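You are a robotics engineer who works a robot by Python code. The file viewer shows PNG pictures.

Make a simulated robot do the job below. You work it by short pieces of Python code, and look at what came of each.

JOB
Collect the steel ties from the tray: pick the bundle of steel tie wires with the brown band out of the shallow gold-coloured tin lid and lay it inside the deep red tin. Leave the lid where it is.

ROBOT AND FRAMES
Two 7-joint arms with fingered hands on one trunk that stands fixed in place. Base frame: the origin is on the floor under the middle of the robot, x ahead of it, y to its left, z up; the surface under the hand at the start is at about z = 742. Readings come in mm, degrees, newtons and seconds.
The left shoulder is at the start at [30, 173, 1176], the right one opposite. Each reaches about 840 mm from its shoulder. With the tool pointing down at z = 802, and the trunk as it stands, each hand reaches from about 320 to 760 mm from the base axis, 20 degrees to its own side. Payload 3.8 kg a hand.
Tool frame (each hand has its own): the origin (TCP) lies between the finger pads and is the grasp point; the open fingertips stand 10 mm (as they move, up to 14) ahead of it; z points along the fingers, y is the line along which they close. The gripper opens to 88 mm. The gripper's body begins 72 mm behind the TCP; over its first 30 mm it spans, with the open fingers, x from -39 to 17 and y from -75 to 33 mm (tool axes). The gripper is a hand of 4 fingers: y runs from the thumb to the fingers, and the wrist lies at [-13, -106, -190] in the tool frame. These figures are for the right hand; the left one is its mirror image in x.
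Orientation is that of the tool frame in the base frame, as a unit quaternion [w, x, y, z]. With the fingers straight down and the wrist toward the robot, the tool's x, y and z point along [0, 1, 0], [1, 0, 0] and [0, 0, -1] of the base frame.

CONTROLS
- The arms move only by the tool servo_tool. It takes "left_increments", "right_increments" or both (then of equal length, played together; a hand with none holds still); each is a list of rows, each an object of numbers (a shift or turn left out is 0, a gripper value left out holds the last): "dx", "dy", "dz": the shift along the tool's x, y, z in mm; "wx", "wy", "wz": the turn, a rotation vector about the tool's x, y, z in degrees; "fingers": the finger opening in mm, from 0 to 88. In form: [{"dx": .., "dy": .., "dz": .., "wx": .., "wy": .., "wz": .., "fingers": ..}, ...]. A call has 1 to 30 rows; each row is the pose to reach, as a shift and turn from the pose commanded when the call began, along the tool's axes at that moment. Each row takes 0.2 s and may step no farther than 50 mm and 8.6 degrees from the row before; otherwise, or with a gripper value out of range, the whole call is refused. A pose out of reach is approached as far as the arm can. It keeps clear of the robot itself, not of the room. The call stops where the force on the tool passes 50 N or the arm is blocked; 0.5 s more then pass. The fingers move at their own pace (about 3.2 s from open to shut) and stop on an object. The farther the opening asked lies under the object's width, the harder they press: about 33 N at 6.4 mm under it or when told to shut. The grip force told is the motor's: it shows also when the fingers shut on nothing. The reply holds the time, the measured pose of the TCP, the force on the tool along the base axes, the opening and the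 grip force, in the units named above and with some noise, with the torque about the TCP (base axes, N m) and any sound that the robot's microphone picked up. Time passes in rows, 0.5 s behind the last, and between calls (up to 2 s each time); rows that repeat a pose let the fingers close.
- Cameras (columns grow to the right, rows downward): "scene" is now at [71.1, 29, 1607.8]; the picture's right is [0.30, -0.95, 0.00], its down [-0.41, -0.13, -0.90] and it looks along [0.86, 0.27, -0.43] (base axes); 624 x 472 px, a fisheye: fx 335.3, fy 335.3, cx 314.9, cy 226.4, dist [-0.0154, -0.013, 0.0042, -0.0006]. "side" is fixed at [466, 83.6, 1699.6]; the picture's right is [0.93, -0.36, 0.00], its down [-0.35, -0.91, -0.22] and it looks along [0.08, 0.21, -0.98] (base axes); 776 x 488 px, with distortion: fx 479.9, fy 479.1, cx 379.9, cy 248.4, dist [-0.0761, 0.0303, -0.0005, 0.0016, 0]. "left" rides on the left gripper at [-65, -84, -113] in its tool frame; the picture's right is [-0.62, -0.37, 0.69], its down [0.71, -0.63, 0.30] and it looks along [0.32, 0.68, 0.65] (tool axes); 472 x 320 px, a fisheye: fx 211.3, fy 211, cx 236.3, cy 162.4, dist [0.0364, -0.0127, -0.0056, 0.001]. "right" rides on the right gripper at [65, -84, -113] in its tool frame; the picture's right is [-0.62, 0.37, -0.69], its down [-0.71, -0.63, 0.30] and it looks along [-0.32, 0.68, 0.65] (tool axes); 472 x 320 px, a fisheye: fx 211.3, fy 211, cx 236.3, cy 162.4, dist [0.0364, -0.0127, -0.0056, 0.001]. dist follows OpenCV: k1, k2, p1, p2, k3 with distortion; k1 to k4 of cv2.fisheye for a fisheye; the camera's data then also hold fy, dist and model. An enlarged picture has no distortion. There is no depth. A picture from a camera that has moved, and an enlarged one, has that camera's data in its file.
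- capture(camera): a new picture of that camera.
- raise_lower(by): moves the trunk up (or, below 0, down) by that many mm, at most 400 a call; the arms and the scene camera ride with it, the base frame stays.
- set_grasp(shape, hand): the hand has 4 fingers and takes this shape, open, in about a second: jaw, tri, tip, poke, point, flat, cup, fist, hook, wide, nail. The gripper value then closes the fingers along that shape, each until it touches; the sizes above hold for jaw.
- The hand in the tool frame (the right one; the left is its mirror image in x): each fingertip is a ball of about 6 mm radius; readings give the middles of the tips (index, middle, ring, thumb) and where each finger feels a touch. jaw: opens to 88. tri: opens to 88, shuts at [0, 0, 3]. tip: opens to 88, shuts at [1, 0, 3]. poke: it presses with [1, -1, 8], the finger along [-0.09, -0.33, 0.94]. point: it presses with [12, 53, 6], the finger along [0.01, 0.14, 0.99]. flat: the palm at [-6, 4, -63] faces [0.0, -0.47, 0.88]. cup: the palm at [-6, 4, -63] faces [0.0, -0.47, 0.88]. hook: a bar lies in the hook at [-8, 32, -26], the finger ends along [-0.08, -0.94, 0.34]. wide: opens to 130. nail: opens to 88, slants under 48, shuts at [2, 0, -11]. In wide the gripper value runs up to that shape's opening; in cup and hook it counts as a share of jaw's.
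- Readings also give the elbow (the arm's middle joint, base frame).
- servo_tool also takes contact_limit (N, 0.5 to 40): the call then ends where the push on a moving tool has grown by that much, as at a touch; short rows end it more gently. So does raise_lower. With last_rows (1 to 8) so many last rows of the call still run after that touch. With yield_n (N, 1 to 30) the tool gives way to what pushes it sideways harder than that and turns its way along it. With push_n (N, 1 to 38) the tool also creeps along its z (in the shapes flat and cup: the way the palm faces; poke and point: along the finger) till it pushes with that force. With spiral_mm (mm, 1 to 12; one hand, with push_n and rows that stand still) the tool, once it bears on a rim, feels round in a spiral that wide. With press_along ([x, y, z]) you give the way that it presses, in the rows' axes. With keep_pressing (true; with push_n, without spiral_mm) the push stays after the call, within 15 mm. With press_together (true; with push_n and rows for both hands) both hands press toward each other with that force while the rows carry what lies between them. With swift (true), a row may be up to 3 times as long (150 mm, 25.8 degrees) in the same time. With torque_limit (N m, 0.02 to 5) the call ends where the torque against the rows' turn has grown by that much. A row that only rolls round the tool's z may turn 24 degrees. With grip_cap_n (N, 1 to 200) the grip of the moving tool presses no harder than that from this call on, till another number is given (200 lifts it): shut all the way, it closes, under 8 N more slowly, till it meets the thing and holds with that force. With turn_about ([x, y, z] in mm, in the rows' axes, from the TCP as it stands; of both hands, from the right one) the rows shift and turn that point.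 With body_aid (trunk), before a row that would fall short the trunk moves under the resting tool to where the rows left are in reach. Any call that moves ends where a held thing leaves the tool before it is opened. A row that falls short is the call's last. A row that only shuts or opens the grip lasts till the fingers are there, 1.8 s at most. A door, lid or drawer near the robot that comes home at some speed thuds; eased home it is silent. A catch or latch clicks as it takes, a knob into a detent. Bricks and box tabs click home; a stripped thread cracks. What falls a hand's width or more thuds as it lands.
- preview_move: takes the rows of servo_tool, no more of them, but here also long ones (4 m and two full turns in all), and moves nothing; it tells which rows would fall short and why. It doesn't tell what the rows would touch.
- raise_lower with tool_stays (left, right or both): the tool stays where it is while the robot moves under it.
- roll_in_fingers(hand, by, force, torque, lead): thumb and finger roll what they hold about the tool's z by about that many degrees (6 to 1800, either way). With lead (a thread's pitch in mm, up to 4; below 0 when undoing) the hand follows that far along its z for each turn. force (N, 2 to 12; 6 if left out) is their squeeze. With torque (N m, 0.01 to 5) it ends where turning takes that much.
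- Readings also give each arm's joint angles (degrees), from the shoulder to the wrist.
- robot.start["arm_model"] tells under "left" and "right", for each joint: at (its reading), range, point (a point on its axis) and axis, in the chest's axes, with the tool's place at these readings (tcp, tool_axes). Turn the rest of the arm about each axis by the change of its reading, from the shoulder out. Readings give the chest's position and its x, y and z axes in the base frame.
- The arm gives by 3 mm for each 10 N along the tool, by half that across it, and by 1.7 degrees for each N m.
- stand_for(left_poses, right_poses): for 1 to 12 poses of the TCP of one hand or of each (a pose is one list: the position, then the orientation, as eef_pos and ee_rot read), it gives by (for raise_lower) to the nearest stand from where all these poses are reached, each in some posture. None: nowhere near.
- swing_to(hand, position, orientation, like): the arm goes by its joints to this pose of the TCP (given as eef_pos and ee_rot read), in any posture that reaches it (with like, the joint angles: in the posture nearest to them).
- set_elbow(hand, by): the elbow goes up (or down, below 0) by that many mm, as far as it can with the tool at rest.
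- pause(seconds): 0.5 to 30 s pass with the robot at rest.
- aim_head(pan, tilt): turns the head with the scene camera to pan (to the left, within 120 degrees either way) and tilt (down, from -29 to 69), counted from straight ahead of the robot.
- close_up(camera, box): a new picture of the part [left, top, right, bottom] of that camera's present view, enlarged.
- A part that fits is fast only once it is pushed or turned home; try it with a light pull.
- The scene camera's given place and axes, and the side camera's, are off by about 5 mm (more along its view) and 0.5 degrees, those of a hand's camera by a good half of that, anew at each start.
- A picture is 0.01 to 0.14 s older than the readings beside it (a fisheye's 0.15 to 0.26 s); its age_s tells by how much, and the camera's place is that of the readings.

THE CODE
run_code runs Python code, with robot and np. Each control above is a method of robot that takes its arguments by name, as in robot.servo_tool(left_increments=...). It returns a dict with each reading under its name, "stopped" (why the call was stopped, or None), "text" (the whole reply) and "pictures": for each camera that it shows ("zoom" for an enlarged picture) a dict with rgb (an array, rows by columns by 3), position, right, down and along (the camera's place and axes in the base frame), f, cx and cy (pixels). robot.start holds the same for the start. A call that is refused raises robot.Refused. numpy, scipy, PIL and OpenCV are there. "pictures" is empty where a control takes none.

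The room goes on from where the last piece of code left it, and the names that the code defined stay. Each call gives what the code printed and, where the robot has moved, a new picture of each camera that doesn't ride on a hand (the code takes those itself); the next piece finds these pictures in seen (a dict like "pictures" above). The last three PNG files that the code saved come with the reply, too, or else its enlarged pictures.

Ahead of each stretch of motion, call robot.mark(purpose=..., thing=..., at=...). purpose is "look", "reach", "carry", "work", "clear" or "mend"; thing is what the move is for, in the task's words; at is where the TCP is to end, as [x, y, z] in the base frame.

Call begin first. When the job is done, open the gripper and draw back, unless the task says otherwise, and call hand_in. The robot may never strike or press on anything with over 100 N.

Request:
begin()

```text
The code runs in /workdir/runs/start0.
t: 0.0
left_eef_pos: [405.3, 420.6, 1093.3]
left_ee_rot: [0.001, 0.707, 0.707, 0.0]
left_wrist_force: [1.2, -0.2, -0.3]
left_ft_torque: [-0.04, 0.03, 0.0]
left_finger_gap: 87.6
left_grasp_force: 0.1
left_shape: jaw
left_fingertips: [[-5.0, 48.9, 1.7], [9.4, 49.7, 3.0], [23.4, 50.0, 0.2], [-0.4, -49.9, 1.2]]
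left_joint angles: [23.9, 6.0, -14.6, 116.0, 31.4, 20.2, -70.6]
left_elbow: [88.5, 316.6, 1460.6]
right_eef_pos: [573.9, -41.6, 1120.6]
right_ee_rot: [0.0, 0.707, 0.707, 0.001]
right_wrist_force: [-0.8, -0.1, 0.3]
right_ft_torque: [0.02, 0.03, 0.02]
right_finger_gap: 87.8
right_grasp_force: 0.1
right_shape: jaw
right_fingertips: [[5.0, 49.0, 1.5], [-9.0, 50.4, 2.5], [-23.7, 50.7, -0.3], [-0.1, -50.7, 1.3]]
right_joint angles: [-51.2, 43.2, -46.5, 94.6, 2.8, 21.2, 13.1]
right_elbow: [199.9, -88.0, 1441.0]
trunk travel left (down, up): [-183.0, 407.0]
chest position: [0.2, 0.6, 1174.9]
chest axes: [[1.0, 0.0, -0.0002], [0.0, 1.0, -0.0001], [0.0002, 0.0001, 1.0]]
head pan, tilt: [17.6, 25.6]
at 0 s; pictures: scene, side
```

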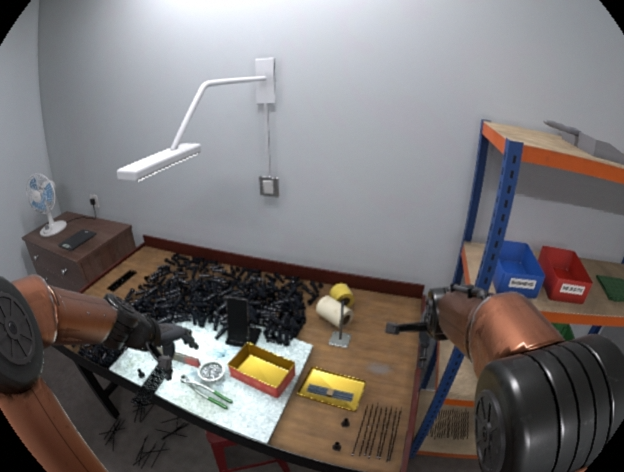

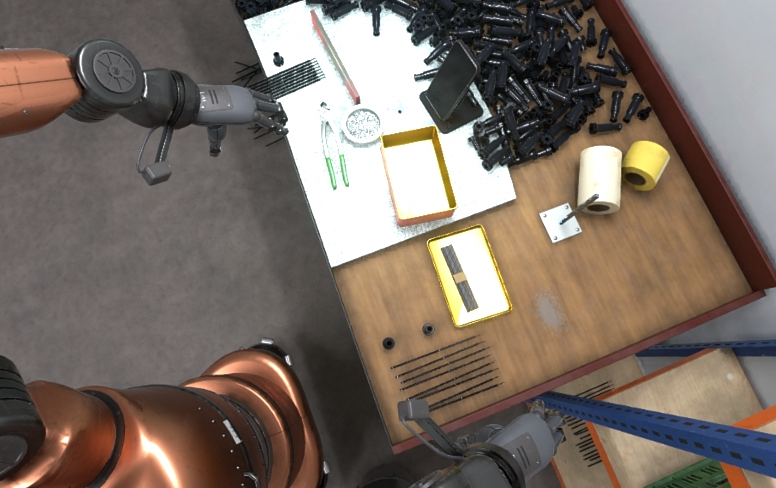

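```python
from PIL import Image
import cv2
print(robot.start.keys())
print(robot.start['arm_model'])
for k,v in robot.start['pictures'].items():
    print(k,{a:b for a,b in v.items() if a!='rgb'})
z1=robot.close_up(camera='side',box=[410,210,530,335])['pictures']['zoom']
z2=robot.close_up(camera='side',box=[360,115,480,240])['pictures']['zoom']
z3=robot.close_up(camera='scene',box=[215,325,385,430])['pictures']['zoom']
for i,z in enumerate([z1,z2,z3]):
    print({a:b for a,b in z.items() if a!='rgb'}, z['rgb'].shape)
    Image.fromarray(z['rgb']).save(f'z{i+1}.png')
```

```text
dict_keys(['stopped', 'text', 't', 'left_eef_pos', 'left_ee_rot', 'left_wrist_force', 'left_ft_torque', 'left_finger_gap', 'left_grasp_force', 'left_shape', 'left_fingertips', 'left_joint angles', 'left_elbow', 'right_eef_pos', 'right_ee_rot', 'right_wrist_force', 'right_ft_torque', 'right_finger_gap', 'right_grasp_force', 'right_shape', 'right_fingertips', 'right_joint angles', 'right_elbow', 'trunk travel left (down, up)', 'chest position', 'chest axes', 'head pan, tilt', 'pictures', 'arm_model'])
{'left': {'at': [23.91, 6.04, -14.64, 115.98, 31.35, 20.23, -70.59], 'range': [[-129.0, 129.0], [-84.0, 118.0], [-147.0, 147.0], [2.0, 147.0], [-164.0, 164.0], [-115.0, 115.0], [-172.0, 172.0]], 'point': [[29.7, 119.1, -148.3], [29.7, 173.3, 0.3], [39.0, 210.1, 89.2], [88.2, 315.6, 285.8], [165.9, 367.3, 245.6], [298.8, 433.4, 108.0], [340.9, 433.4, 52.1]], 'axis': [[-0.0002, 0.3428, 0.9394], [-0.4053, 0.8588, -0.3135], [-0.0959, -0.3809, -0.9196], [-0.6219, 0.7443, -0.2434], [-0.6567, -0.3263, 0.68], [-0.7531, 0.3324, -0.5678], [-0.602, -0.0001, 0.7985]], 'slides': [False, False, False, False, False, False, False], 'tcp': [404.7, 420.8, -81.8], 'tool_axes': [[0.0, 1.0, 0.0002], [1.0, 0.0, 0.0003], [0.0003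, 0.0002, -1.0]]}, 'right': {'at': [-51.25, 43.15, -46.49, 94.62, 2.76, 21.23, 13.15], 'range': [[-129.0, 129.0], [-84.0, 118.0], [-147.0, 147.0], [2.0, 147.0], [-164.0, 164.0], [-115.0, 115.0], [-172.0, 172.0]], 'point': [[29.7, -119.3, -148.3], [29.7, -173.6, 0.2], [71.1, -149.3, 84.2], [198.9, -89.1, 263.8], [296.8, -72.1, 242.5], [467.4, -55.4, 134.9], [509.5, -55.4, 79.0]], 'axis': [[0.0002, 0.343, -0.9393], [-0.7799, 0.588, 0.2145], [0.4279, 0.2508, 0.8684], [-0.2057, 0.9625, -0.1766], [0.8428, 0.0825, -0.5319], [-0.1815, 0.9739, -0.1366], [0.602, 0.0002, -0.7985]], 'slides': [False, False, False, False, False, False, False], 'tcp': [573.3, -42.7, -54.9], 'tool_axes': [[0.0001, 1.0, 0.0003], [1.0, -0.0001, 0.0003], [0.0003, 0.0003, -1.0]]}}
scene {'position': array([  71.1,   29. , 1607.8]), 'right': array([ 0.3023, -0.9532,  0.    ]), 'down': array([-0.4126, -0.1309, -0.9015]), 'along': array([ 0.8593,  0.2725, -0.4329]), 'f': 335.3, 'cx': 314.9, 'cy': 226.4, 'fy': 335.3, 'dist': array([-0.0154, -0.013 ,  0.0042, -0.0006]), 'model': 'fisheye', 'age_s': 0.257}
right {'position': array([ 489.4,   20.9, 1232.8]), 'right': array([ 0.3678, -0.6203,  0.6928]), 'down': array([-0.6304, -0.7141, -0.3046]), 'along': array([ 0.6837, -0.3248, -0.6536]), 'f': 211.3, 'cx': 236.3, 'cy': 162.4, 'fy': 211.0, 'dist': array([ 0.0364, -0.0127, -0.0056,  0.001 ]), 'model': 'fisheye', 'age_s': 0.249}
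left {'position': array([ 320.7,  357.2, 1207.7]), 'right': array([-0.3675, -0.6191, -0.694 ]), 'down': array([-0.63  ,  0.7147, -0.304 ]), 'along': array([ 0.6842,  0.3255, -0.6527]), 'f': 211.3, 'cx': 236.3, 'cy': 162.4, 'fy': 211.0, 'dist': array([ 0.0364, -0.0127, -0.0056,  0.001 ]), 'model': 'fisheye', 'age_s': 0.161}
side {'position': array([ 466. ,   83.6, 1699.6]), 'right': array([ 0.933 , -0.3599,  0.    ]), 'down': array([-0.351 , -0.9099, -0.2211]), 'along': array([ 0.0796,  0.2063, -0.9752]), 'f': 479.9, 'cx': 379.9, 'cy': 248.4, 'fy': 479.1, 'dist': array([-0.0761,  0.0303, -0.0005,  0.0016,  0.    ]), 'model': 'radial', 'age_s': 0.125}
{'position': array([ 466. ,   83.6, 1699.6]), 'right': array([ 0.933 , -0.3599,  0.    ]), 'down': array([-0.351 , -0.9099, -0.2211]), 'along': array([ 0.0796,  0.2063, -0.9752]), 'f': 1852.4, 'cx': 37.7, 'cy': 149.4, 'age_s': 0.125} (487, 776, 3)
{'position': array([ 466. ,   83.6, 1699.6]), 'right': array([ 0.933 , -0.3599,  0.    ]), 'down': array([-0.351 , -0.9099, -0.2211]), 'along': array([ 0.0796,  0.2063, -0.9752]), 'f': 1853.7, 'cx': 232.0, 'cy': 519.9, 'age_s': 0.125} (487, 776, 3)
{'position': array([  71.1,   29. , 1607.8]), 'right': array([ 0.3023, -0.9532,  0.    ]), 'down': array([-0.4126, -0.1309, -0.9015]), 'along': array([ 0.8593,  0.2725, -0.4329]), 'f': 1032.3, 'cx': 369.7, 'cy': -221.8, 'age_s': 0.257} (624, 624, 3)
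at 0 s; pictures: z1.png, z2.png, z3.png
```

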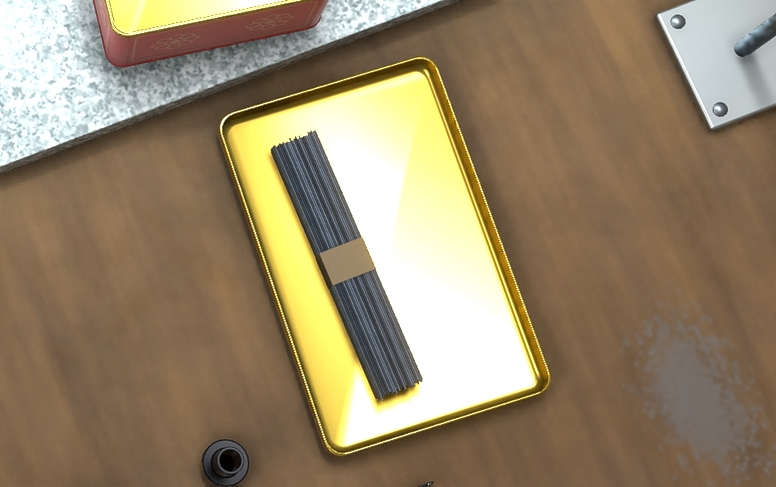

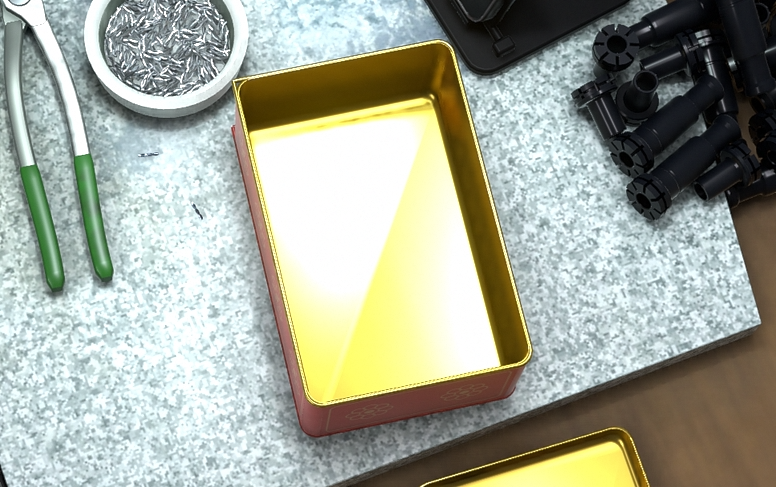

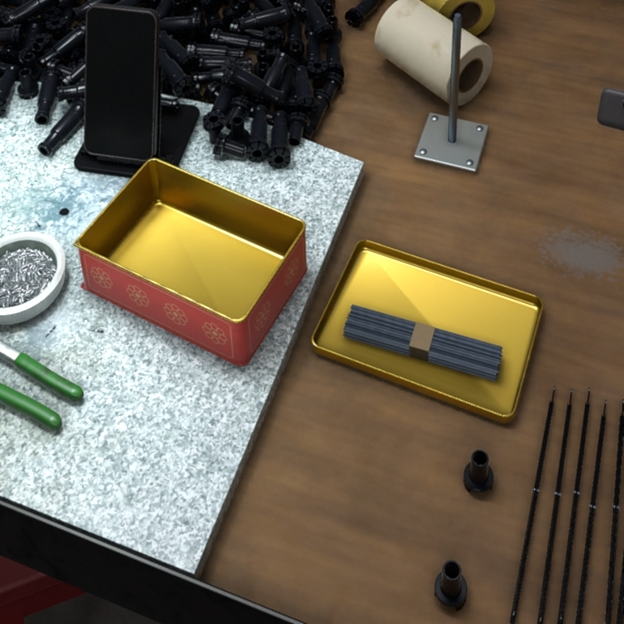

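```python
def ray(c,u,v):
    if 'dist' in c and c.get('model')=='fisheye':
        K=np.array([[c['f'],0,c['cx']],[0,c['fy'],c['cy']],[0,0,1.]])
        x,y=cv2.fisheye.undistortPoints(np.array([[[u,v]]],float),K,np.array(c['dist'],float))[0,0]
    elif 'dist' in c:
        K=np.array([[c['f'],0,c['cx']],[0,c['fy'],c['cy']],[0,0,1.]])
        x,y=cv2.undistortPoints(np.array([[[u,v]]],float),K,np.array(c['dist'],float))[0,0]
    else:
        x=(u-c['cx'])/c['f'];y=(v-c['cy'])/c['f']
    d=np.array(c['right'])*x+np.array(c['down'])*y+np.array(c['along'])
    return np.array(c['position'],float),d/np.linalg.norm(d)
def onz(c,u,v,z):
    o,d=ray(c,u,v);return o+d*(z-o[2])/d[2]
def tri(*obs):
    A=np.zeros((3,3));b=np.zeros(3);R=[]
    for c,u,v in obs:
        o,d=ray(c,u,v);M=np.eye(3)-np.outer(d,d);A+=M;b+=M@o;R.append((M,o))
    p=np.linalg.solve(A,b)
    return p.round(1),[round(float(np.linalg.norm(M@(p-o))),1) for M,o in R]
def proj(c,p):
    q=np.array(p,float)-np.array(c['position']);q=np.array([q@c['right'],q@c['down'],q@c['along']])
    if 'dist' in c:
        K=np.array([[c['f'],0,c['cx']],[0,c['fy'],c['cy']],[0,0,1.]])
        if c.get('model')=='fisheye':
            return cv2.fisheye.projectPoints(q.reshape(1,1,3),np.zeros(3),np.zeros(3),K,np.array(c['dist'],float))[0][0,0]
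        return cv2.projectPoints(q.reshape(1,1,3),np.zeros(3),np.zeros(3),K,np.array(c['dist'],float))[0][0,0]
    return np.array([c['cx']+c['f']*q[0]/q[2],c['cy']+c['f']*q[1]/q[2]])
np.set_printoptions(suppress=True,precision=3)
print('band',tri((z1,348,259),(z3,422,336)))
print('lid corners')
for a,b in [((222,119),(314,345)),((431,58),(360,241)),((549,389),(542,297)),((333,454),(511,418))]:
    print(tri((z1,*a),(z3,*b)))
print('tin corners')
for a,b in [((235,80),(77,243)),((449,43),(154,159)),((529,359),(304,223)),((312,404),(243,321))]:
    print(tri((z2,*a),(z3,*b)))
print('tin floor corner',tri((z2,433,97),(z3,160,202)))
print('tin outer bottom',tri((z2,307,435),(z3,243,366)))
print('slab corner',tri((z2,760,322),(z3,363,162)))
print('plate screws',tri((z1,678,21),(z3,424,152)),tri((z1,720,109),(z3,471,160)))
z4=robot.close_up(camera='side',box=[425,238,495,316])['pictures']['zoom']
z5=robot.close_up(camera='scene',box=[295,360,370,420])['pictures']['zoom']
z6=robot.close_up(camera='scene',box=[330,200,624,472])['pictures']['zoom']
for i,z in enumerate([z4,z5,z6]):
    print({a:b for a,b in z.items() if a!='rgb'}, z['rgb'].shape)
    Image.fromarray(z['rgb']).save(f'z{i+4}.png')
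```

```text
band (array([670.2, 170.6, 762. ]), [0.5, 0.5])
lid corners
(array([640.1, 263.2, 751.1]), [1.4, 1.4])
(array([754.7, 255.2, 755.7]), [0.5, 0.5])
(array([736.6,  73.9, 768.4]), [0.2, 0.2])
(array([625.4,  82.1, 755.4]), [0.8, 0.8])
tin corners
(array([622.7, 484.1, 820.7]), [1.0, 1.0])
(array([733.1, 464.5, 820.9]), [0.2, 0.2])
(array([703.9, 292.9, 823. ]), [0.6, 0.6])
(array([595.7, 308.4, 821.7]), [1.4, 1.4])
tin floor corner (array([729. , 461.1, 767.2]), [0.4, 0.4])
tin outer bottom (array([595.5, 310.2, 762.9]), [0.0, 0.0])
slab corner (array([840.8, 280.4, 768. ]), [0.1, 0.1])
plate screws (array([885.3, 225.7, 756. ]), [0.4, 0.4]) (array([881.3, 173.2, 764.6]), [0.6, 0.6])
{'position': array([ 466. ,   83.6, 1699.6]), 'right': array([ 0.933, -0.36 ,  0.   ]), 'down': array([-0.351, -0.91 , -0.221]), 'along': array([ 0.08 ,  0.206, -0.975]), 'f': 2979.7, 'cx': -111.0, 'cy': 64.6, 'age_s': 0.125} (487, 776, 3)
{'position': array([  71.1,   29. , 1607.8]), 'right': array([ 0.302, -0.953,  0.   ]), 'down': array([-0.413, -0.131, -0.901]), 'along': array([ 0.859,  0.273, -0.433]), 'f': 2327.8, 'cx': 170.4, 'cy': -953.3, 'age_s': 0.257} (624, 624, 3)
{'position': array([  71.1,   29. , 1607.8]), 'right': array([ 0.302, -0.953,  0.   ]), 'down': array([-0.413, -0.131, -0.901]), 'along': array([ 0.859,  0.273, -0.433]), 'f': 275.8, 'cx': 32.3, 'cy': 32.3, 'age_s': 0.257} (624, 624, 3)
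at 0 s; pictures: z4.png, z5.png, z6.png
```

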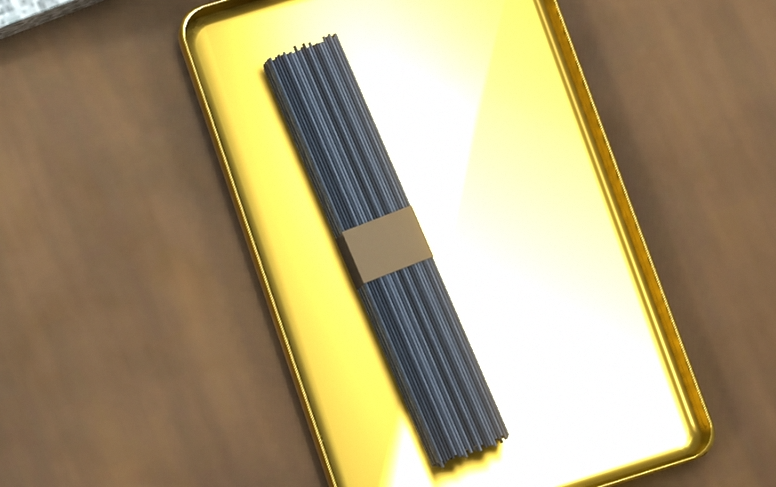

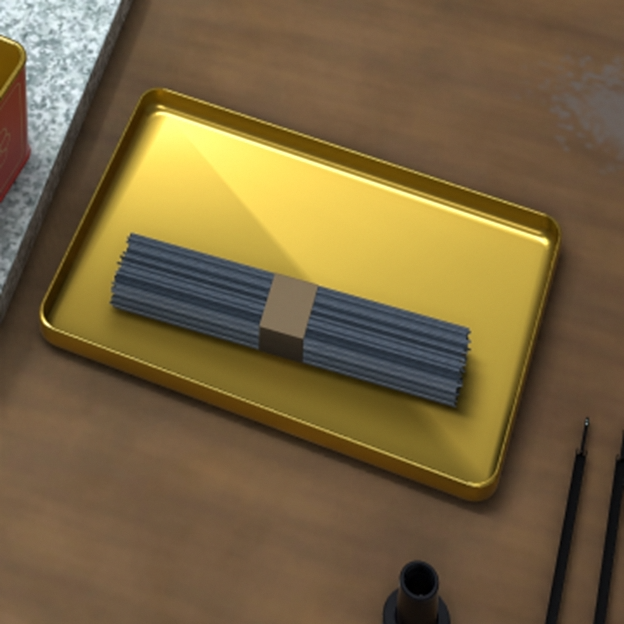

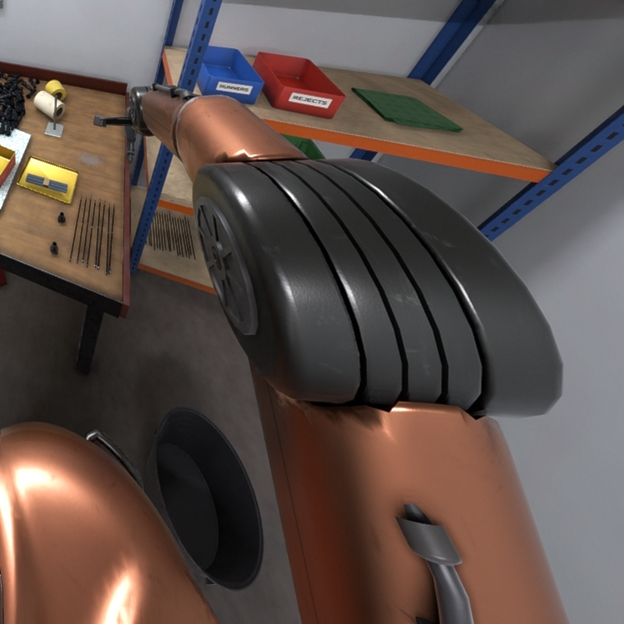

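```python
for a,b in [((342,232),(262,327)),((410,206),(275,273)),((432,257),(317,282)),((364,283),(304,337))]:
    print(tri((z4,*a),(z5,*b)), onz(z4,*a,758), onz(z5,*b,758))
print('ends',[onz(z4,*a,758) for a in [(266,60),(337,35),(508,437),(438,467)]])
print('ends',[onz(z5,*a,758) for a in [(131,235),(470,328)]])
# band side height
for t,b in [((262,327),(260,350)),((304,337),(302,361))]:
    p=onz(z5,*t,758);o,d=ray(z5,*b);s=((p-o)[:2]@d[:2])/(d[:2]@d[:2]);print('band bottom',o+s*d)
L=robot.capture(camera='left')['pictures']['left'];Rr=robot.capture(camera='right')['pictures']['right']
Image.fromarray(L['rgb']).resize((944,640),Image.LANCZOS).save('l.png');Image.fromarray(Rr['rgb']).resize((944,640),Image.LANCZOS).save('r.png')
print(proj(L,[670,170,758]),proj(Rr,[670,170,758]),proj(L,[664,387,800]))
```

```text
(array([657.6, 178.2, 762.3]), [0.8, 0.8]) [658.324 179.385 758.   ] [660.611 178.143 758.   ]
(array([680.7, 178.6, 763.5]), [0.1, 0.1]) [681.965 179.311 758.   ] [684.731 179.438 758.   ]
(array([680.1, 161. , 766.1]), [0.1, 0.1]) [681.978 161.596 758.   ] [685.983 162.353 758.   ]
(array([657.2, 160.8, 764.1]), [0.4, 0.4]) [658.426 161.704 758.   ] [661.517 161.34  758.   ]
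ends [array([657.426, 240.237, 758.   ]), array([682.155, 239.624, 758.   ]), array([681.536, 100.328, 758.   ]), array([657.214,  99.63 , 758.   ])]
ends [array([683.457, 240.058, 758.   ]), array([684.909, 100.128, 758.   ])]
band bottom [660.474 178.682 744.236]
band bottom [661.423 161.76  743.648]
[351.632  78.935] [ 77.724 128.634] [292.03  133.821]
at 0 s; pictures: l.png, r.png
```

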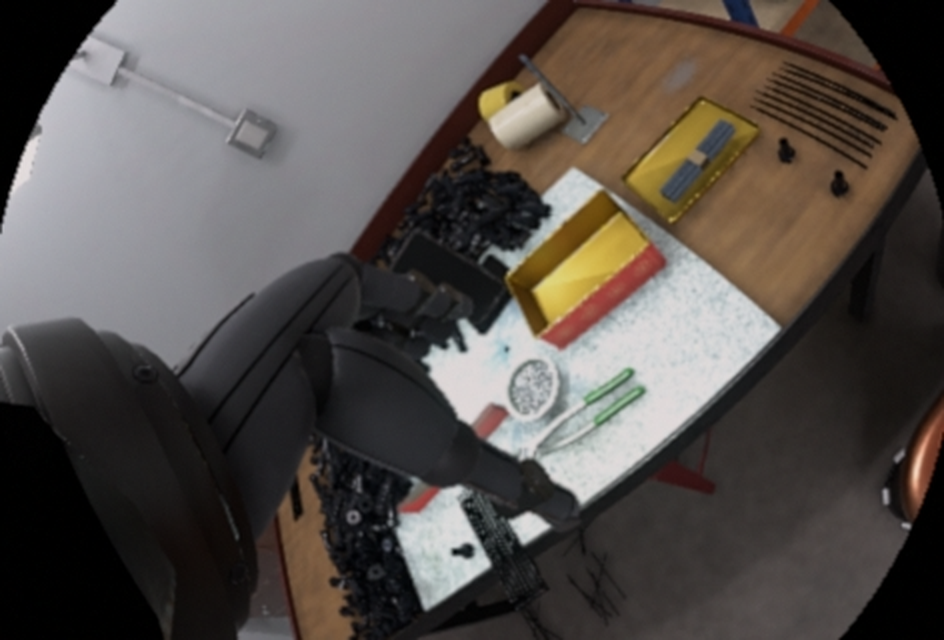

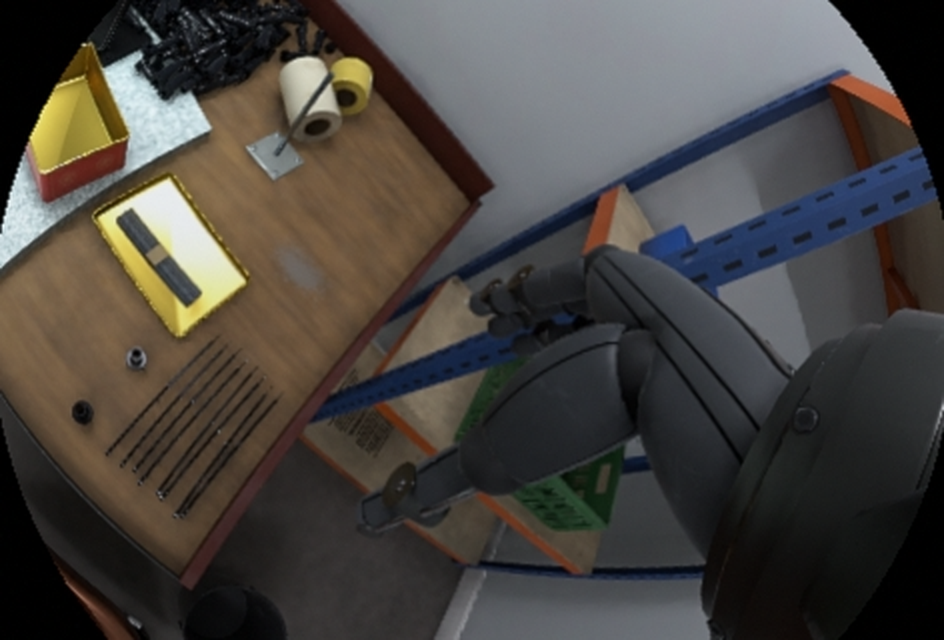

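```python
zl=robot.close_up(camera='left',box=[305,42,385,118])['pictures']['zoom']
zl2=robot.close_up(camera='left',box=[245,88,340,180])['pictures']['zoom']
zr=robot.close_up(camera='right',box=[38,80,132,174])['pictures']['zoom']
for n,z in zip(['zl','zl2','zr'],[zl,zl2,zr]):
    print({a:b for a,b in z.items() if a!='rgb'}, z['rgb'].shape)
    Image.fromarray(z['rgb']).save(f'{n}.png')
```

```text
{'position': array([ 320.7,  357.2, 1207.7]), 'right': array([-0.367, -0.619, -0.694]), 'down': array([-0.63 ,  0.715, -0.304]), 'along': array([ 0.684,  0.326, -0.653]), 'f': 763.7, 'cx': -260.1, 'cy': 616.7, 'age_s': 0.161} (472, 472, 3)
{'position': array([ 320.7,  357.2, 1207.7]), 'right': array([-0.367, -0.619, -0.694]), 'down': array([-0.63 ,  0.715, -0.304]), 'along': array([ 0.684,  0.326, -0.653]), 'f': 922.9, 'cx': -38.6, 'cy': 377.3, 'age_s': 0.161} (472, 472, 3)
{'position': array([ 489.4,   20.9, 1232.8]), 'right': array([ 0.368, -0.62 ,  0.693]), 'down': array([-0.63 , -0.714, -0.305]), 'along': array([ 0.684, -0.325, -0.654]), 'f': 527.0, 'cx': 753.0, 'cy': 372.3, 'age_s': 0.249} (472, 472, 3)
at 0 s; pictures: zl.png, zl2.png, zr.png
```

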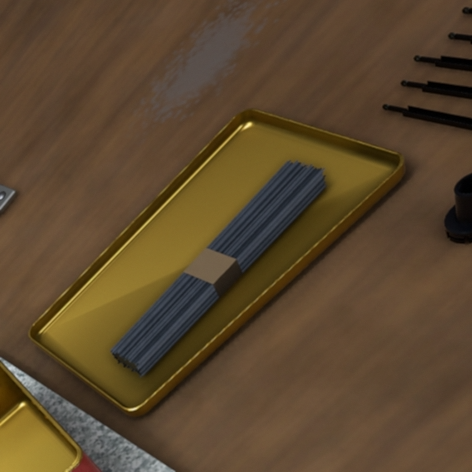

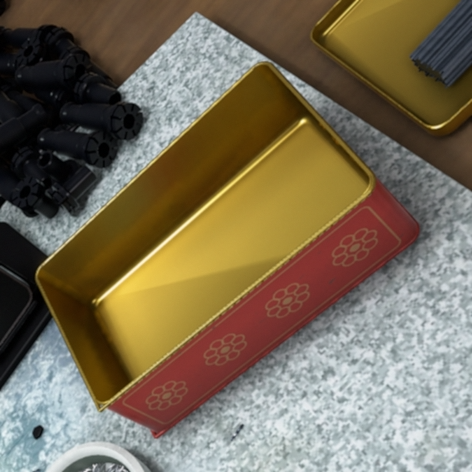

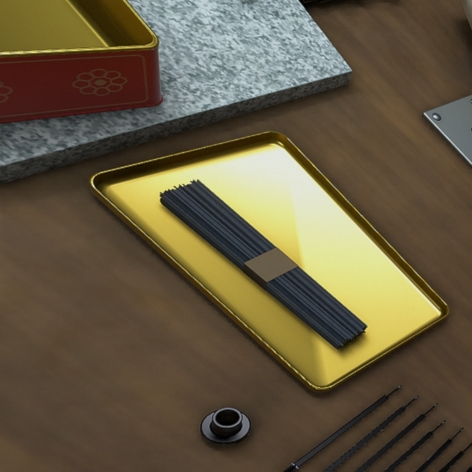

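```python
S=[(342,232),(410,206),(432,257),(364,283)];C=[(262,327),(275,273),(317,282),(304,337)]
LL=[(213,284),(184,271),(207,248),(236,260)];RR=[(244,263),(276,248),(298,265),(266,281)]
for a,b,c,d in zip(S,C,LL,RR):
    print(tri((z4,*a),(z5,*b),(zl,*c),(zr,*d)), tri((zl,*c),(zr,*d)))
print('lid')
for a,b,c,d in [((222,119),(314,345),(131,412),(91,179)),((431,58),(360,241),(30,333),(275,132)),((549,389),(542,297),(246,110),(448,311)),((333,454),(511,415),(403,157),(318,389))]:
    print(tri((z1,*a),(z3,*b),(zl,*c),(zr,*d)))
print('tin')
for a,b,c in [((235,80),(77,243),(100,410)),((449,43),(154,159),(37,274)),((529,359),(304,223),(267,62)),((312,404),(243,321),(373,185))]:
    print(tri((z2,*a),(z3,*b),(zl2,*c)))
print('tin far corner rim',tri((z2,529,359),(z3,304,223),(zl2,267,62),(zr,157,43)))
print('tin floor',tri((z2,433,97),(z3,160,202),(zl2,97,303)))
print('slab corner',tri((z2,760,322),(z3,363,162),(zl2,196,12),(zr,352,70)))
p=tri((z2,760,322),(z3,363,162),(zl2,196,12),(zr,352,70))[0]
p=onz(zr,352,70,p[2]);o,d=ray(zr,349,85);s=((p-o)[:2]@d[:2])/(d[:2]@d[:2]);print('slab bottom',p,o+s*d)
from scipy.spatial.transform import Rotation as Rot
R0=np.array([[0,1,0],[1,0,0],[0,0,-1.]]).T
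def Rz(a):return Rot.from_euler('z',a,degrees=True).as_matrix()
def quat(R):
    q=Rot.from_matrix(R).as_quat();return [float(q[3]),*map(float,q[:3])]
def rmat(q):return Rot.from_quat([q[1],q[2],q[3],q[0]]).as_matrix()
poses=[[670,170,752]+quat(R0),[670,170,860]+quat(R0),[664,387,860]+quat(Rz(-9)@R0),[664,387,768]+quat(Rz(-9)@R0)]
print(robot.stand_for(left_poses=poses)['text'])
print(robot.stand_for(right_poses=poses)['text'])
```

```text
(array([661.7, 180.2, 758.5]), [3.5, 2.3, 4.8, 0.7]) (array([664.7, 181.6, 757.4]), [2.1, 2.1])
(array([684.7, 180.3, 759.6]), [3.2, 1.4, 4.7, 0.8]) (array([687.8, 181.4, 758.1]), [2.4, 2.4])
(array([685.1, 163. , 759.6]), [3.7, 0.9, 3.9, 1.0]) (array([688.5, 164.1, 757.4]), [1.5, 1.5])
(array([661.8, 163. , 758.9]), [3.7, 1.9, 4.7, 0.6]) (array([664.8, 164.5, 757.6]), [2.0, 2.0])
lid
(array([642.8, 264.7, 751.7]), [2.9, 3.7, 5.0, 0.9])
(array([756.3, 256.6, 754.9]), [2.1, 0.9, 3.2, 0.3])
(array([744.6,  75.9, 755.3]), [4.7, 2.2, 4.5, 0.2])
(array([628.8,  84.1, 755.9]), [3.8, 2.5, 5.8, 0.5])
tin
(array([622.9, 484.4, 822.5]), [0.6, 2.2, 2.5])
(array([734.1, 466.2, 820.4]), [1.4, 1.5, 2.7])
(array([705.6, 294.3, 820.9]), [1.7, 0.2, 1.9])
(array([598.5, 311.1, 819. ]), [2.6, 3.0, 4.6])
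tin far corner rim (array([707.1, 294.3, 819.4]), [2.3, 0.5, 1.6, 1.7])
tin floor (array([729.6, 462.1, 767.4]), [0.8, 1.3, 2.0])
slab corner (array([846.1, 282.6, 762.2]), [2.9, 0.4, 3.1, 1.8])
slab bottom [847.46  281.367 762.2  ] [847.967 280.668 742.799]
by: None
by: None
at 0 s; pictures: scene, side
```

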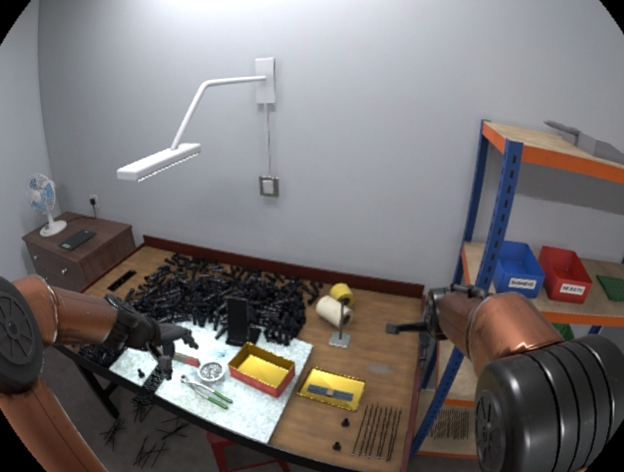

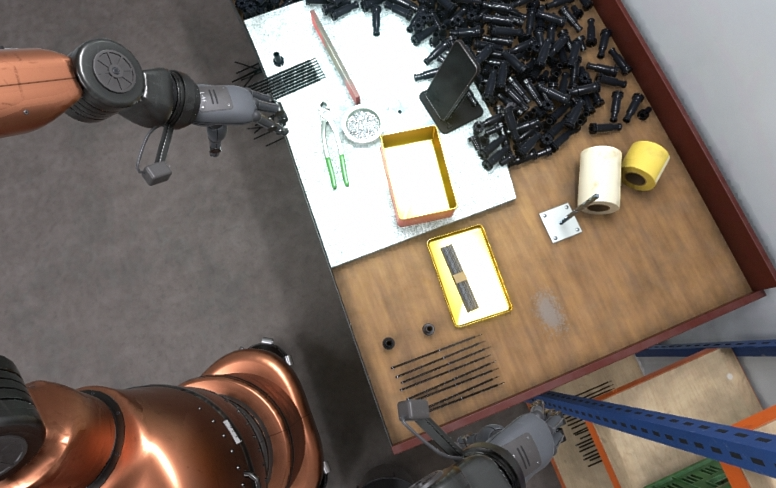

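```python
for p in poses:
    r=robot.stand_for(left_poses=[p]);print(np.round(p,3),r['text'])
def rows_to(p0,Ra,targets):
    rows=[]
    for t in targets:
        p,R=t[0],t[1]
        d=Ra.T@(np.array(p,float)-np.array(p0,float));w=Rot.from_matrix(Ra.T@R).as_rotvec(degrees=True)
        row=dict(dx=float(d[0]),dy=float(d[1]),dz=float(d[2]),wx=float(w[0]),wy=float(w[1]),wz=float(w[2]))
        if len(t)>2 and t[2] is not None: row['fingers']=float(t[2])
        rows.append(row)
    return rows
pL=np.array(robot.start['left_eef_pos']);RL=rmat(robot.start['left_ee_rot'])
T=[([674,172,860],R0),([674,172,752],R0),([674,172,860],R0),([664,387,860],Rz(-9)@R0),([664,387,772],Rz(-9)@R0)]
r=robot.preview_move(left_increments=rows_to(pL,RL,T));print(r['text']);print(r.keys())
```

```text
[670.    170.    752.      0.      0.707   0.707   0.   ] by: -100.0
[670.    170.    860.      0.      0.707   0.707   0.   ] by: -100.0
[664.    387.    860.      0.      0.76    0.649   0.   ] by: -100.0
[664.    387.    768.      0.      0.76    0.649   0.   ] by: None
every row is in reach
left fingertips at the last pose, as now bent (base frame): [[711.0, 375.0, 770.0], [714.0, 389.0, 769.0], [716.0, 403.0, 772.0], [614.0, 396.0, 771.0]]
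dict_keys(['stopped', 'text', 'every row is in reach', 'left fingertips at the last pose, as now bent (base frame)', 'pictures'])
at 0 s; pictures: scene, side
```

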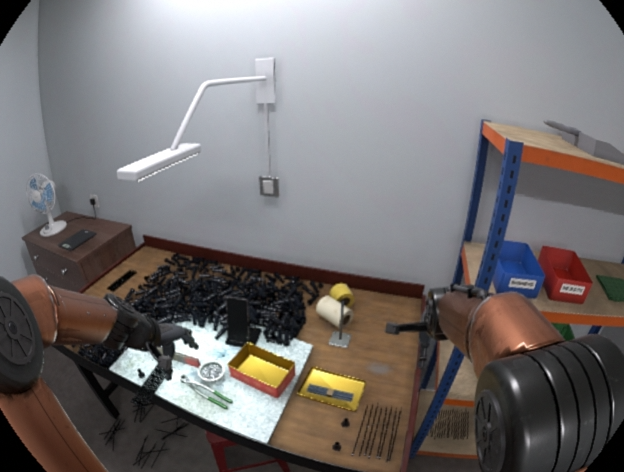

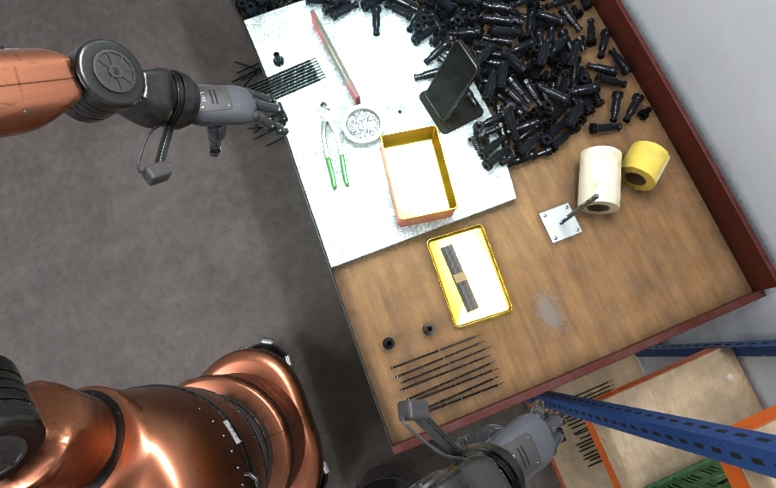

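```python
M=robot.start['arm_model']['left']
def fk(q,M=M):
    pts=np.array(M['point']);ax=np.array(M['axis']);R=np.eye(3);t=np.zeros(3);out=[]
    for i in range(7):
        out.append(R@pts[i]+t)
        Ri=Rot.from_rotvec(ax[i]/np.linalg.norm(ax[i])*np.radians(q[i]-M['at'][i])).as_matrix()
        t=R@(pts[i]-Ri@pts[i])+t;R=R@Ri
    return R@np.array(M['tcp'])+t,R@np.array(M['tool_axes']).T,np.array(out)
for e in [2,10,20,30,40,50,60,70]:
    q=list(M['at']);q[3]=e;P=fk(q)[2];print(e,np.linalg.norm(P[5]-P[1]).round(1))
for dz in [0,-100,-140,-180]:
    print(dz,[np.linalg.norm(np.array(p)+R@np.array([13,-106,-190])-np.array([30,173,1176+dz])).round(0) for p,R in T])
sc=robot.start['pictures']['scene'];sd=robot.start['pictures']['side']
# shelf upright (vertical): intersect bearings in plan
def plan_x(obs):
    A=np.zeros((2,2));b=np.zeros(2)
    for c,u,v in obs:
        o,d=ray(c,u,v);d=d[:2]/np.linalg.norm(d[:2]);Mx=np.eye(2)-np.outer(d,d);A+=Mx;b+=Mx@o[:2]
    return np.linalg.solve(A,b)
print('upright',plan_x([(sc,505,200),(sd,700,445),(Rr,420,105)]))
print('table right edge',onz(sd,393,450,750),onz(sd,765,293,750),'front edge',onz(sd,332,268,742))
print('phone top',tri((sd,460,41),(sc,227,297)),tri((sd,479,68),(sc,247,299)))
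print('shelf front edge',onz(sc,520,160,1400),onz(sc,620,178,1400))
```

```text
2 621.1
10 623.8
20 622.9
30 617.3
40 607.0
50 592.0
60 572.6
70 548.8
0 [np.float64(553.0), np.float64(587.0), np.float64(553.0), np.float64(598.0), np.float64(622.0)]
-100 [np.float64(539.0), np.float64(555.0), np.float64(539.0), np.float64(585.0), np.float64(595.0)]
-140 [np.float64(538.0), np.float64(546.0), np.float64(538.0), np.float64(585.0), np.float64(589.0)]
-180 [np.float64(541.0), np.float64(541.0), np.float64(541.0), np.float64(587.0), np.float64(585.0)]
upright [ 864.091 -207.803]
table right edge [426.422 -86.557 750.   ] [1248.301  -88.874  750.   ] front edge [438.721 283.046 742.   ]
phone top (array([809.6, 567. , 928.3]), [4.2, 4.2]) (array([815.3, 494.9, 936.8]), [1.9, 1.9])
shelf front edge [1167.12  -329.757 1400.   ] [1252.119 -833.748 1400.   ]
at 0 s; pictures: none, as the robot has not moved
```

```python
def show(r):
    print('stopped',r['stopped'])
    for k in ['t','left_eef_pos','left_ee_rot','left_wrist_force','left_ft_torque','left_finger_gap','left_grasp_force','left_fingertips','left_joint angles','left_elbow','right_eef_pos','chest position']:
        print(k,r.get(k))
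    known=set(robot.start.keys())
    for k in r:
        if k not in known: print('*',k,r[k])
def bez(P,s):
    P=[np.array(p,float) for p in P]
    while len(P)>1:P=[(1-s)*a+s*b for a,b in zip(P[:-1],P[1:])]
    return P[0]
def path(P,n):
    ss=np.linspace(0,1,400);pts=np.array([bez(P,s) for s in ss]);L=np.r_[0,np.cumsum(np.linalg.norm(np.diff(pts,axis=0),axis=1))]
    u=np.arange(1,n+1)/n;e=3*u**2-2*u**3
    return [bez(P,np.interp(x*L[-1],L,ss)) for x in e],e
robot.mark(purpose='reach',thing='bundle of steel tie wires with the brown band',at=[674,172,757])
r=robot.raise_lower(by=-100);show(r)
assert r['stopped'] is None
p0=np.array(r['left_eef_pos']);Ra=rmat(r['left_ee_rot'])
goal=np.array([674,171,795.])
pts,e=path([p0,[540,270,965],[674,171,900],goal],15)
rows=rows_to(p0,R0,[(p,R0,40) for p in pts])
pv=robot.preview_move(left_increments=rows);print(pv['text'])
if 'every row is in reach' in pv['text']:
    r=robot.servo_tool(left_increments=rows);show(r)
    cmd_p,cmd_R=goal.copy(),R0.copy()
    L2=robot.capture(camera='left')['pictures']['left']
    Image.fromarray(L2['rgb']).resize((944,640),Image.LANCZOS).save('l.png')
    u,v=proj(L2,[674,172,770]);print(u,v)
    zl3=robot.close_up(camera='left',box=[int(u-70),int(v-70),int(u+70),int(v+70)])['pictures']['zoom']
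    Image.fromarray(zl3['rgb']).resize((944,944),Image.LANCZOS).save('zl3.png')
```

```text
stopped None
t 1.8
left_eef_pos [404.3, 421.9, 994.0]
left_ee_rot [0.001, 0.707, 0.707, 0.0]
left_wrist_force [0.0, 0.4, -0.6]
left_ft_torque [0.02, -0.01, 0.0]
left_finger_gap 87.6
left_grasp_force 0.0
left_fingertips [[-5.0, 48.9, 1.7], [9.4, 49.7, 3.0], [23.4, 50.0, 0.2], [-0.4, -49.9, 1.2]]
left_joint angles [23.4, 6.0, -15.2, 115.9, 31.3, 20.4, -70.6]
left_elbow [89.1, 312.8, 1362.2]
right_eef_pos [573.6, -41.4, 1021.6]
chest position [0.5, -0.3, 1075.4]
every row is in reach
left fingertips at the last pose, as now bent (base frame): [[724.0, 165.0, 793.0], [725.0, 179.0, 792.0], [725.0, 193.0, 795.0], [625.0, 170.0, 794.0]]
stopped None
t 5.1
left_eef_pos [675.4, 169.3, 794.4]
left_ee_rot [0.001, 0.707, 0.707, 0.0]
left_wrist_force [0.2, 0.6, 0.3]
left_ft_torque [-0.02, 0.02, -0.03]
left_finger_gap 38.4
left_grasp_force 0.1
left_fingertips [[-4.9, 26.1, 3.7], [8.5, 26.2, 3.0], [23.2, 26.2, -0.2], [-0.8, -25.5, 2.8]]
left_joint angles [-9.9, 68.0, -25.8, 70.4, 25.9, 7.3, -23.8]
left_elbow [339.5, 170.3, 1175.5]
right_eef_pos [573.2, -41.9, 1021.3]
chest position [0.6, -0.3, 1075.3]
* left joints allow a turn about the tool's z of [60.0, -70.0]
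263.3201254934488 208.99108611617257
at 5 s; pictures: scene, side, l.png, zl3.png
```

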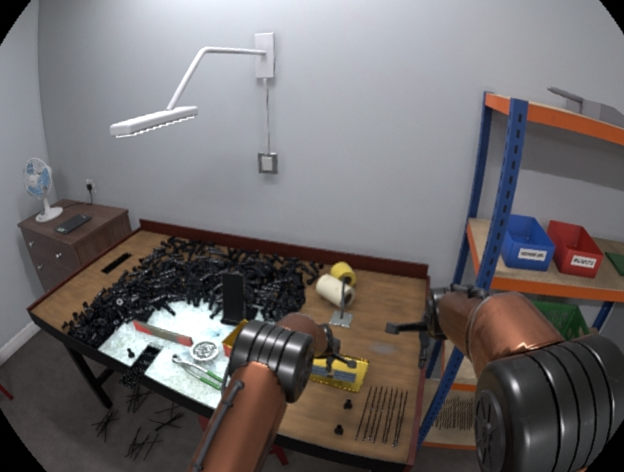

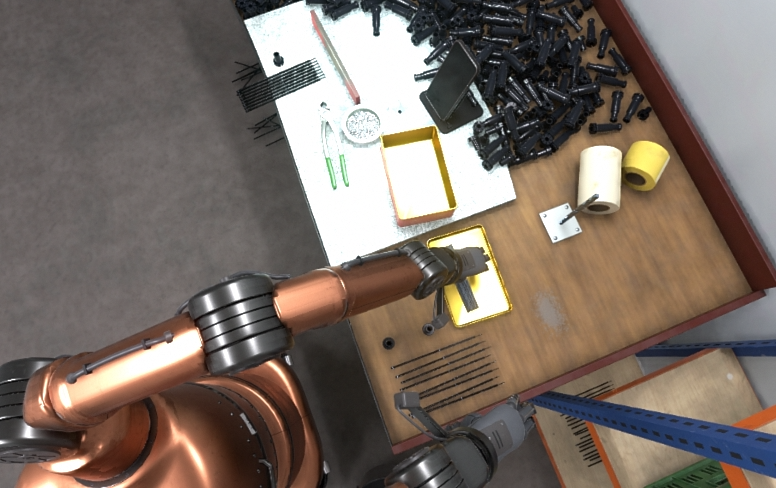

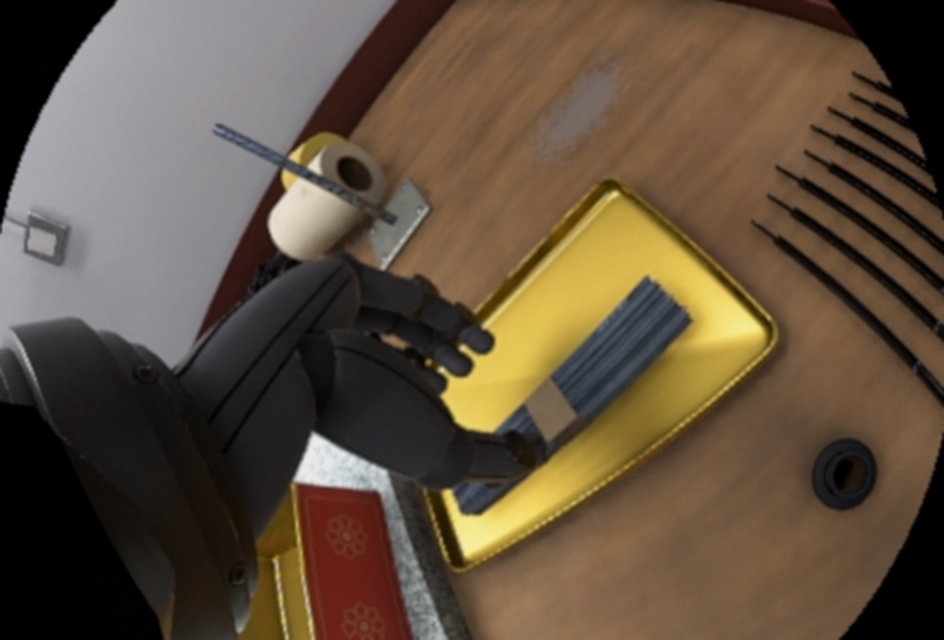

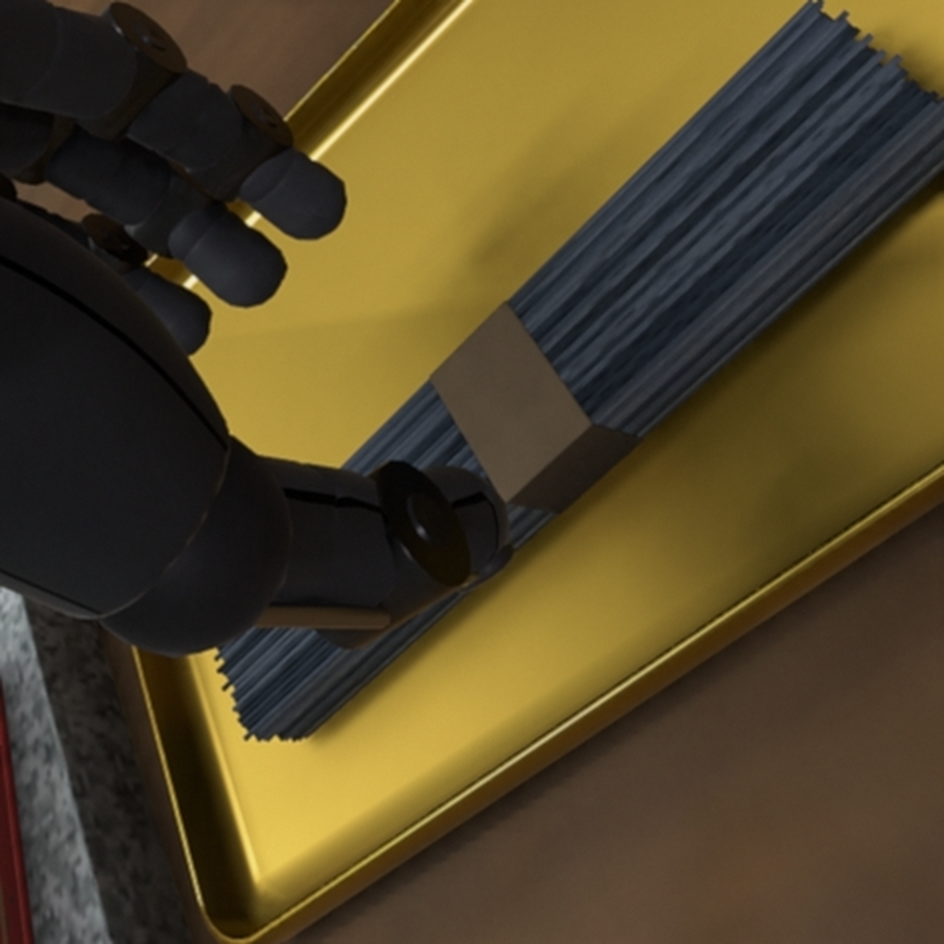

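```python
N=[(508,502),(430,378),(507,302),(594,425)]
for a,b,c,d,n in zip(S,C,LL,RR,N):
    n=(n[0]/2,n[1]/2)
    print(onz(zl3,*n,758).round(1),tri((z4,*a),(z5,*b),(zl,*c),(zr,*d),(zl3,*n)))
p=onz(zl3,297,212.5,758);o,d=ray(zl3,641/2,437/2);s=((p-o)[:2]@d[:2])/(d[:2]@d[:2]);print('band bottom',o+s*d)
print('rim',onz(zl3,300,716/2,754),onz(zl3,450,494/2,754),onz(zl3,200,852/2,754))
pm=np.array(r['left_eef_pos']);Rm=rmat(r['left_ee_rot'])
for t in r['left_fingertips']:
    w=pm+Rm@np.array(t);print(w.round(1),proj(zl3,w)*2)
print(zl3['position'],zl3['f'],pm+Rm@np.array([-65,-84,-113]))
print('far edge',onz(zl3,812/2,2,757.5),onz(zl3,343/2,467/2,757.5))
```

```text
[664.9 174.7 758. ] (array([663.8, 179.5, 755.4]), [4.9, 1.4, 4.7, 1.5, 4.3])
[688.2 175.2 758. ] (array([686.7, 179.5, 756.9]), [4.4, 1.0, 4.6, 1.1, 4.4])
[688.1 157.9 758. ] (array([686.7, 162.1, 757.4]), [4.5, 0.5, 4.0, 1.1, 4.3])
[664.8 157.8 758. ] (array([663.6, 162.2, 756.3]), [4.7, 0.9, 4.6, 1.6, 4.3])
band bottom [664.923 157.538 745.432]
rim [637.22  181.032 754.   ] [635.696 133.622 754.   ] [639.658 218.554 754.   ]
[701.5 164.4 790.7] [294.122 212.272]
[701.6 177.8 791.4] [232.064 276.084]
[701.6 192.5 794.6] [154.749 340.044]
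[649.9 168.5 791.6] [441.068 543.882]
[591.4 104.6 905.9] 608.8 [591.24  104.46  907.373]
far edge [687.941  99.081 757.5  ] [688.151 196.539 757.5  ]
at 5 s; pictures: none, as the robot has not moved
```

```python
def go(targets,**kw):
    global cmd_p,cmd_R,r
    rows=rows_to(cmd_p,cmd_R,targets)
    r=robot.servo_tool(left_increments=rows,**kw)
    if r['stopped'] is None: cmd_p,cmd_R=np.array(targets[-1][0],float),targets[-1][1]
    else: cmd_p,cmd_R=np.array(r['left_eef_pos']),rmat(r['left_ee_rot'])
    show(r);return r
def look(name,pt=None,h=70):
    Lc=robot.capture(camera='left')['pictures']['left']
    Image.fromarray(Lc['rgb']).resize((944,640),Image.LANCZOS).save('l.png')
    u,v=proj(Lc,r['left_eef_pos'] if pt is None else pt)
    z=robot.close_up(camera='left',box=[int(u-h),int(v-h),int(u+h),int(v+h)])['pictures']['zoom']
    Image.fromarray(z['rgb']).resize((944,944),Image.LANCZOS).save(name+'.png')
    return Lc,z
robot.mark(purpose='reach',thing='bundle of steel tie wires with the brown band',at=[676,170,755])
go([([675.2,171,z],R0) for z in [785,775,767,761,757,755]],contact_limit=4)
L3,zl4=look('zl4')
```

```text
stopped None
t 7.4
left_eef_pos [676.1, 169.1, 755.2]
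left_ee_rot [0.0, 0.707, 0.707, 0.0]
left_wrist_force [0.5, -0.1, -0.2]
left_ft_torque [-0.03, 0.02, 0.03]
left_finger_gap 38.4
left_grasp_force 0.0
left_fingertips [[-4.9, 26.1, 3.7], [8.5, 26.2, 3.0], [23.2, 26.2, -0.2], [-0.8, -25.5, 2.8]]
left_joint angles [-7.0, 72.7, -23.5, 67.3, 25.5, 4.8, -24.3]
left_elbow [349.4, 175.6, 1145.1]
right_eef_pos [573.2, -41.9, 1021.3]
chest position [0.6, -0.4, 1075.2]
* left joints allow a turn about the tool's z of [50.0, -70.0]
at 7 s; pictures: scene, side, l.png, zl4.png
```

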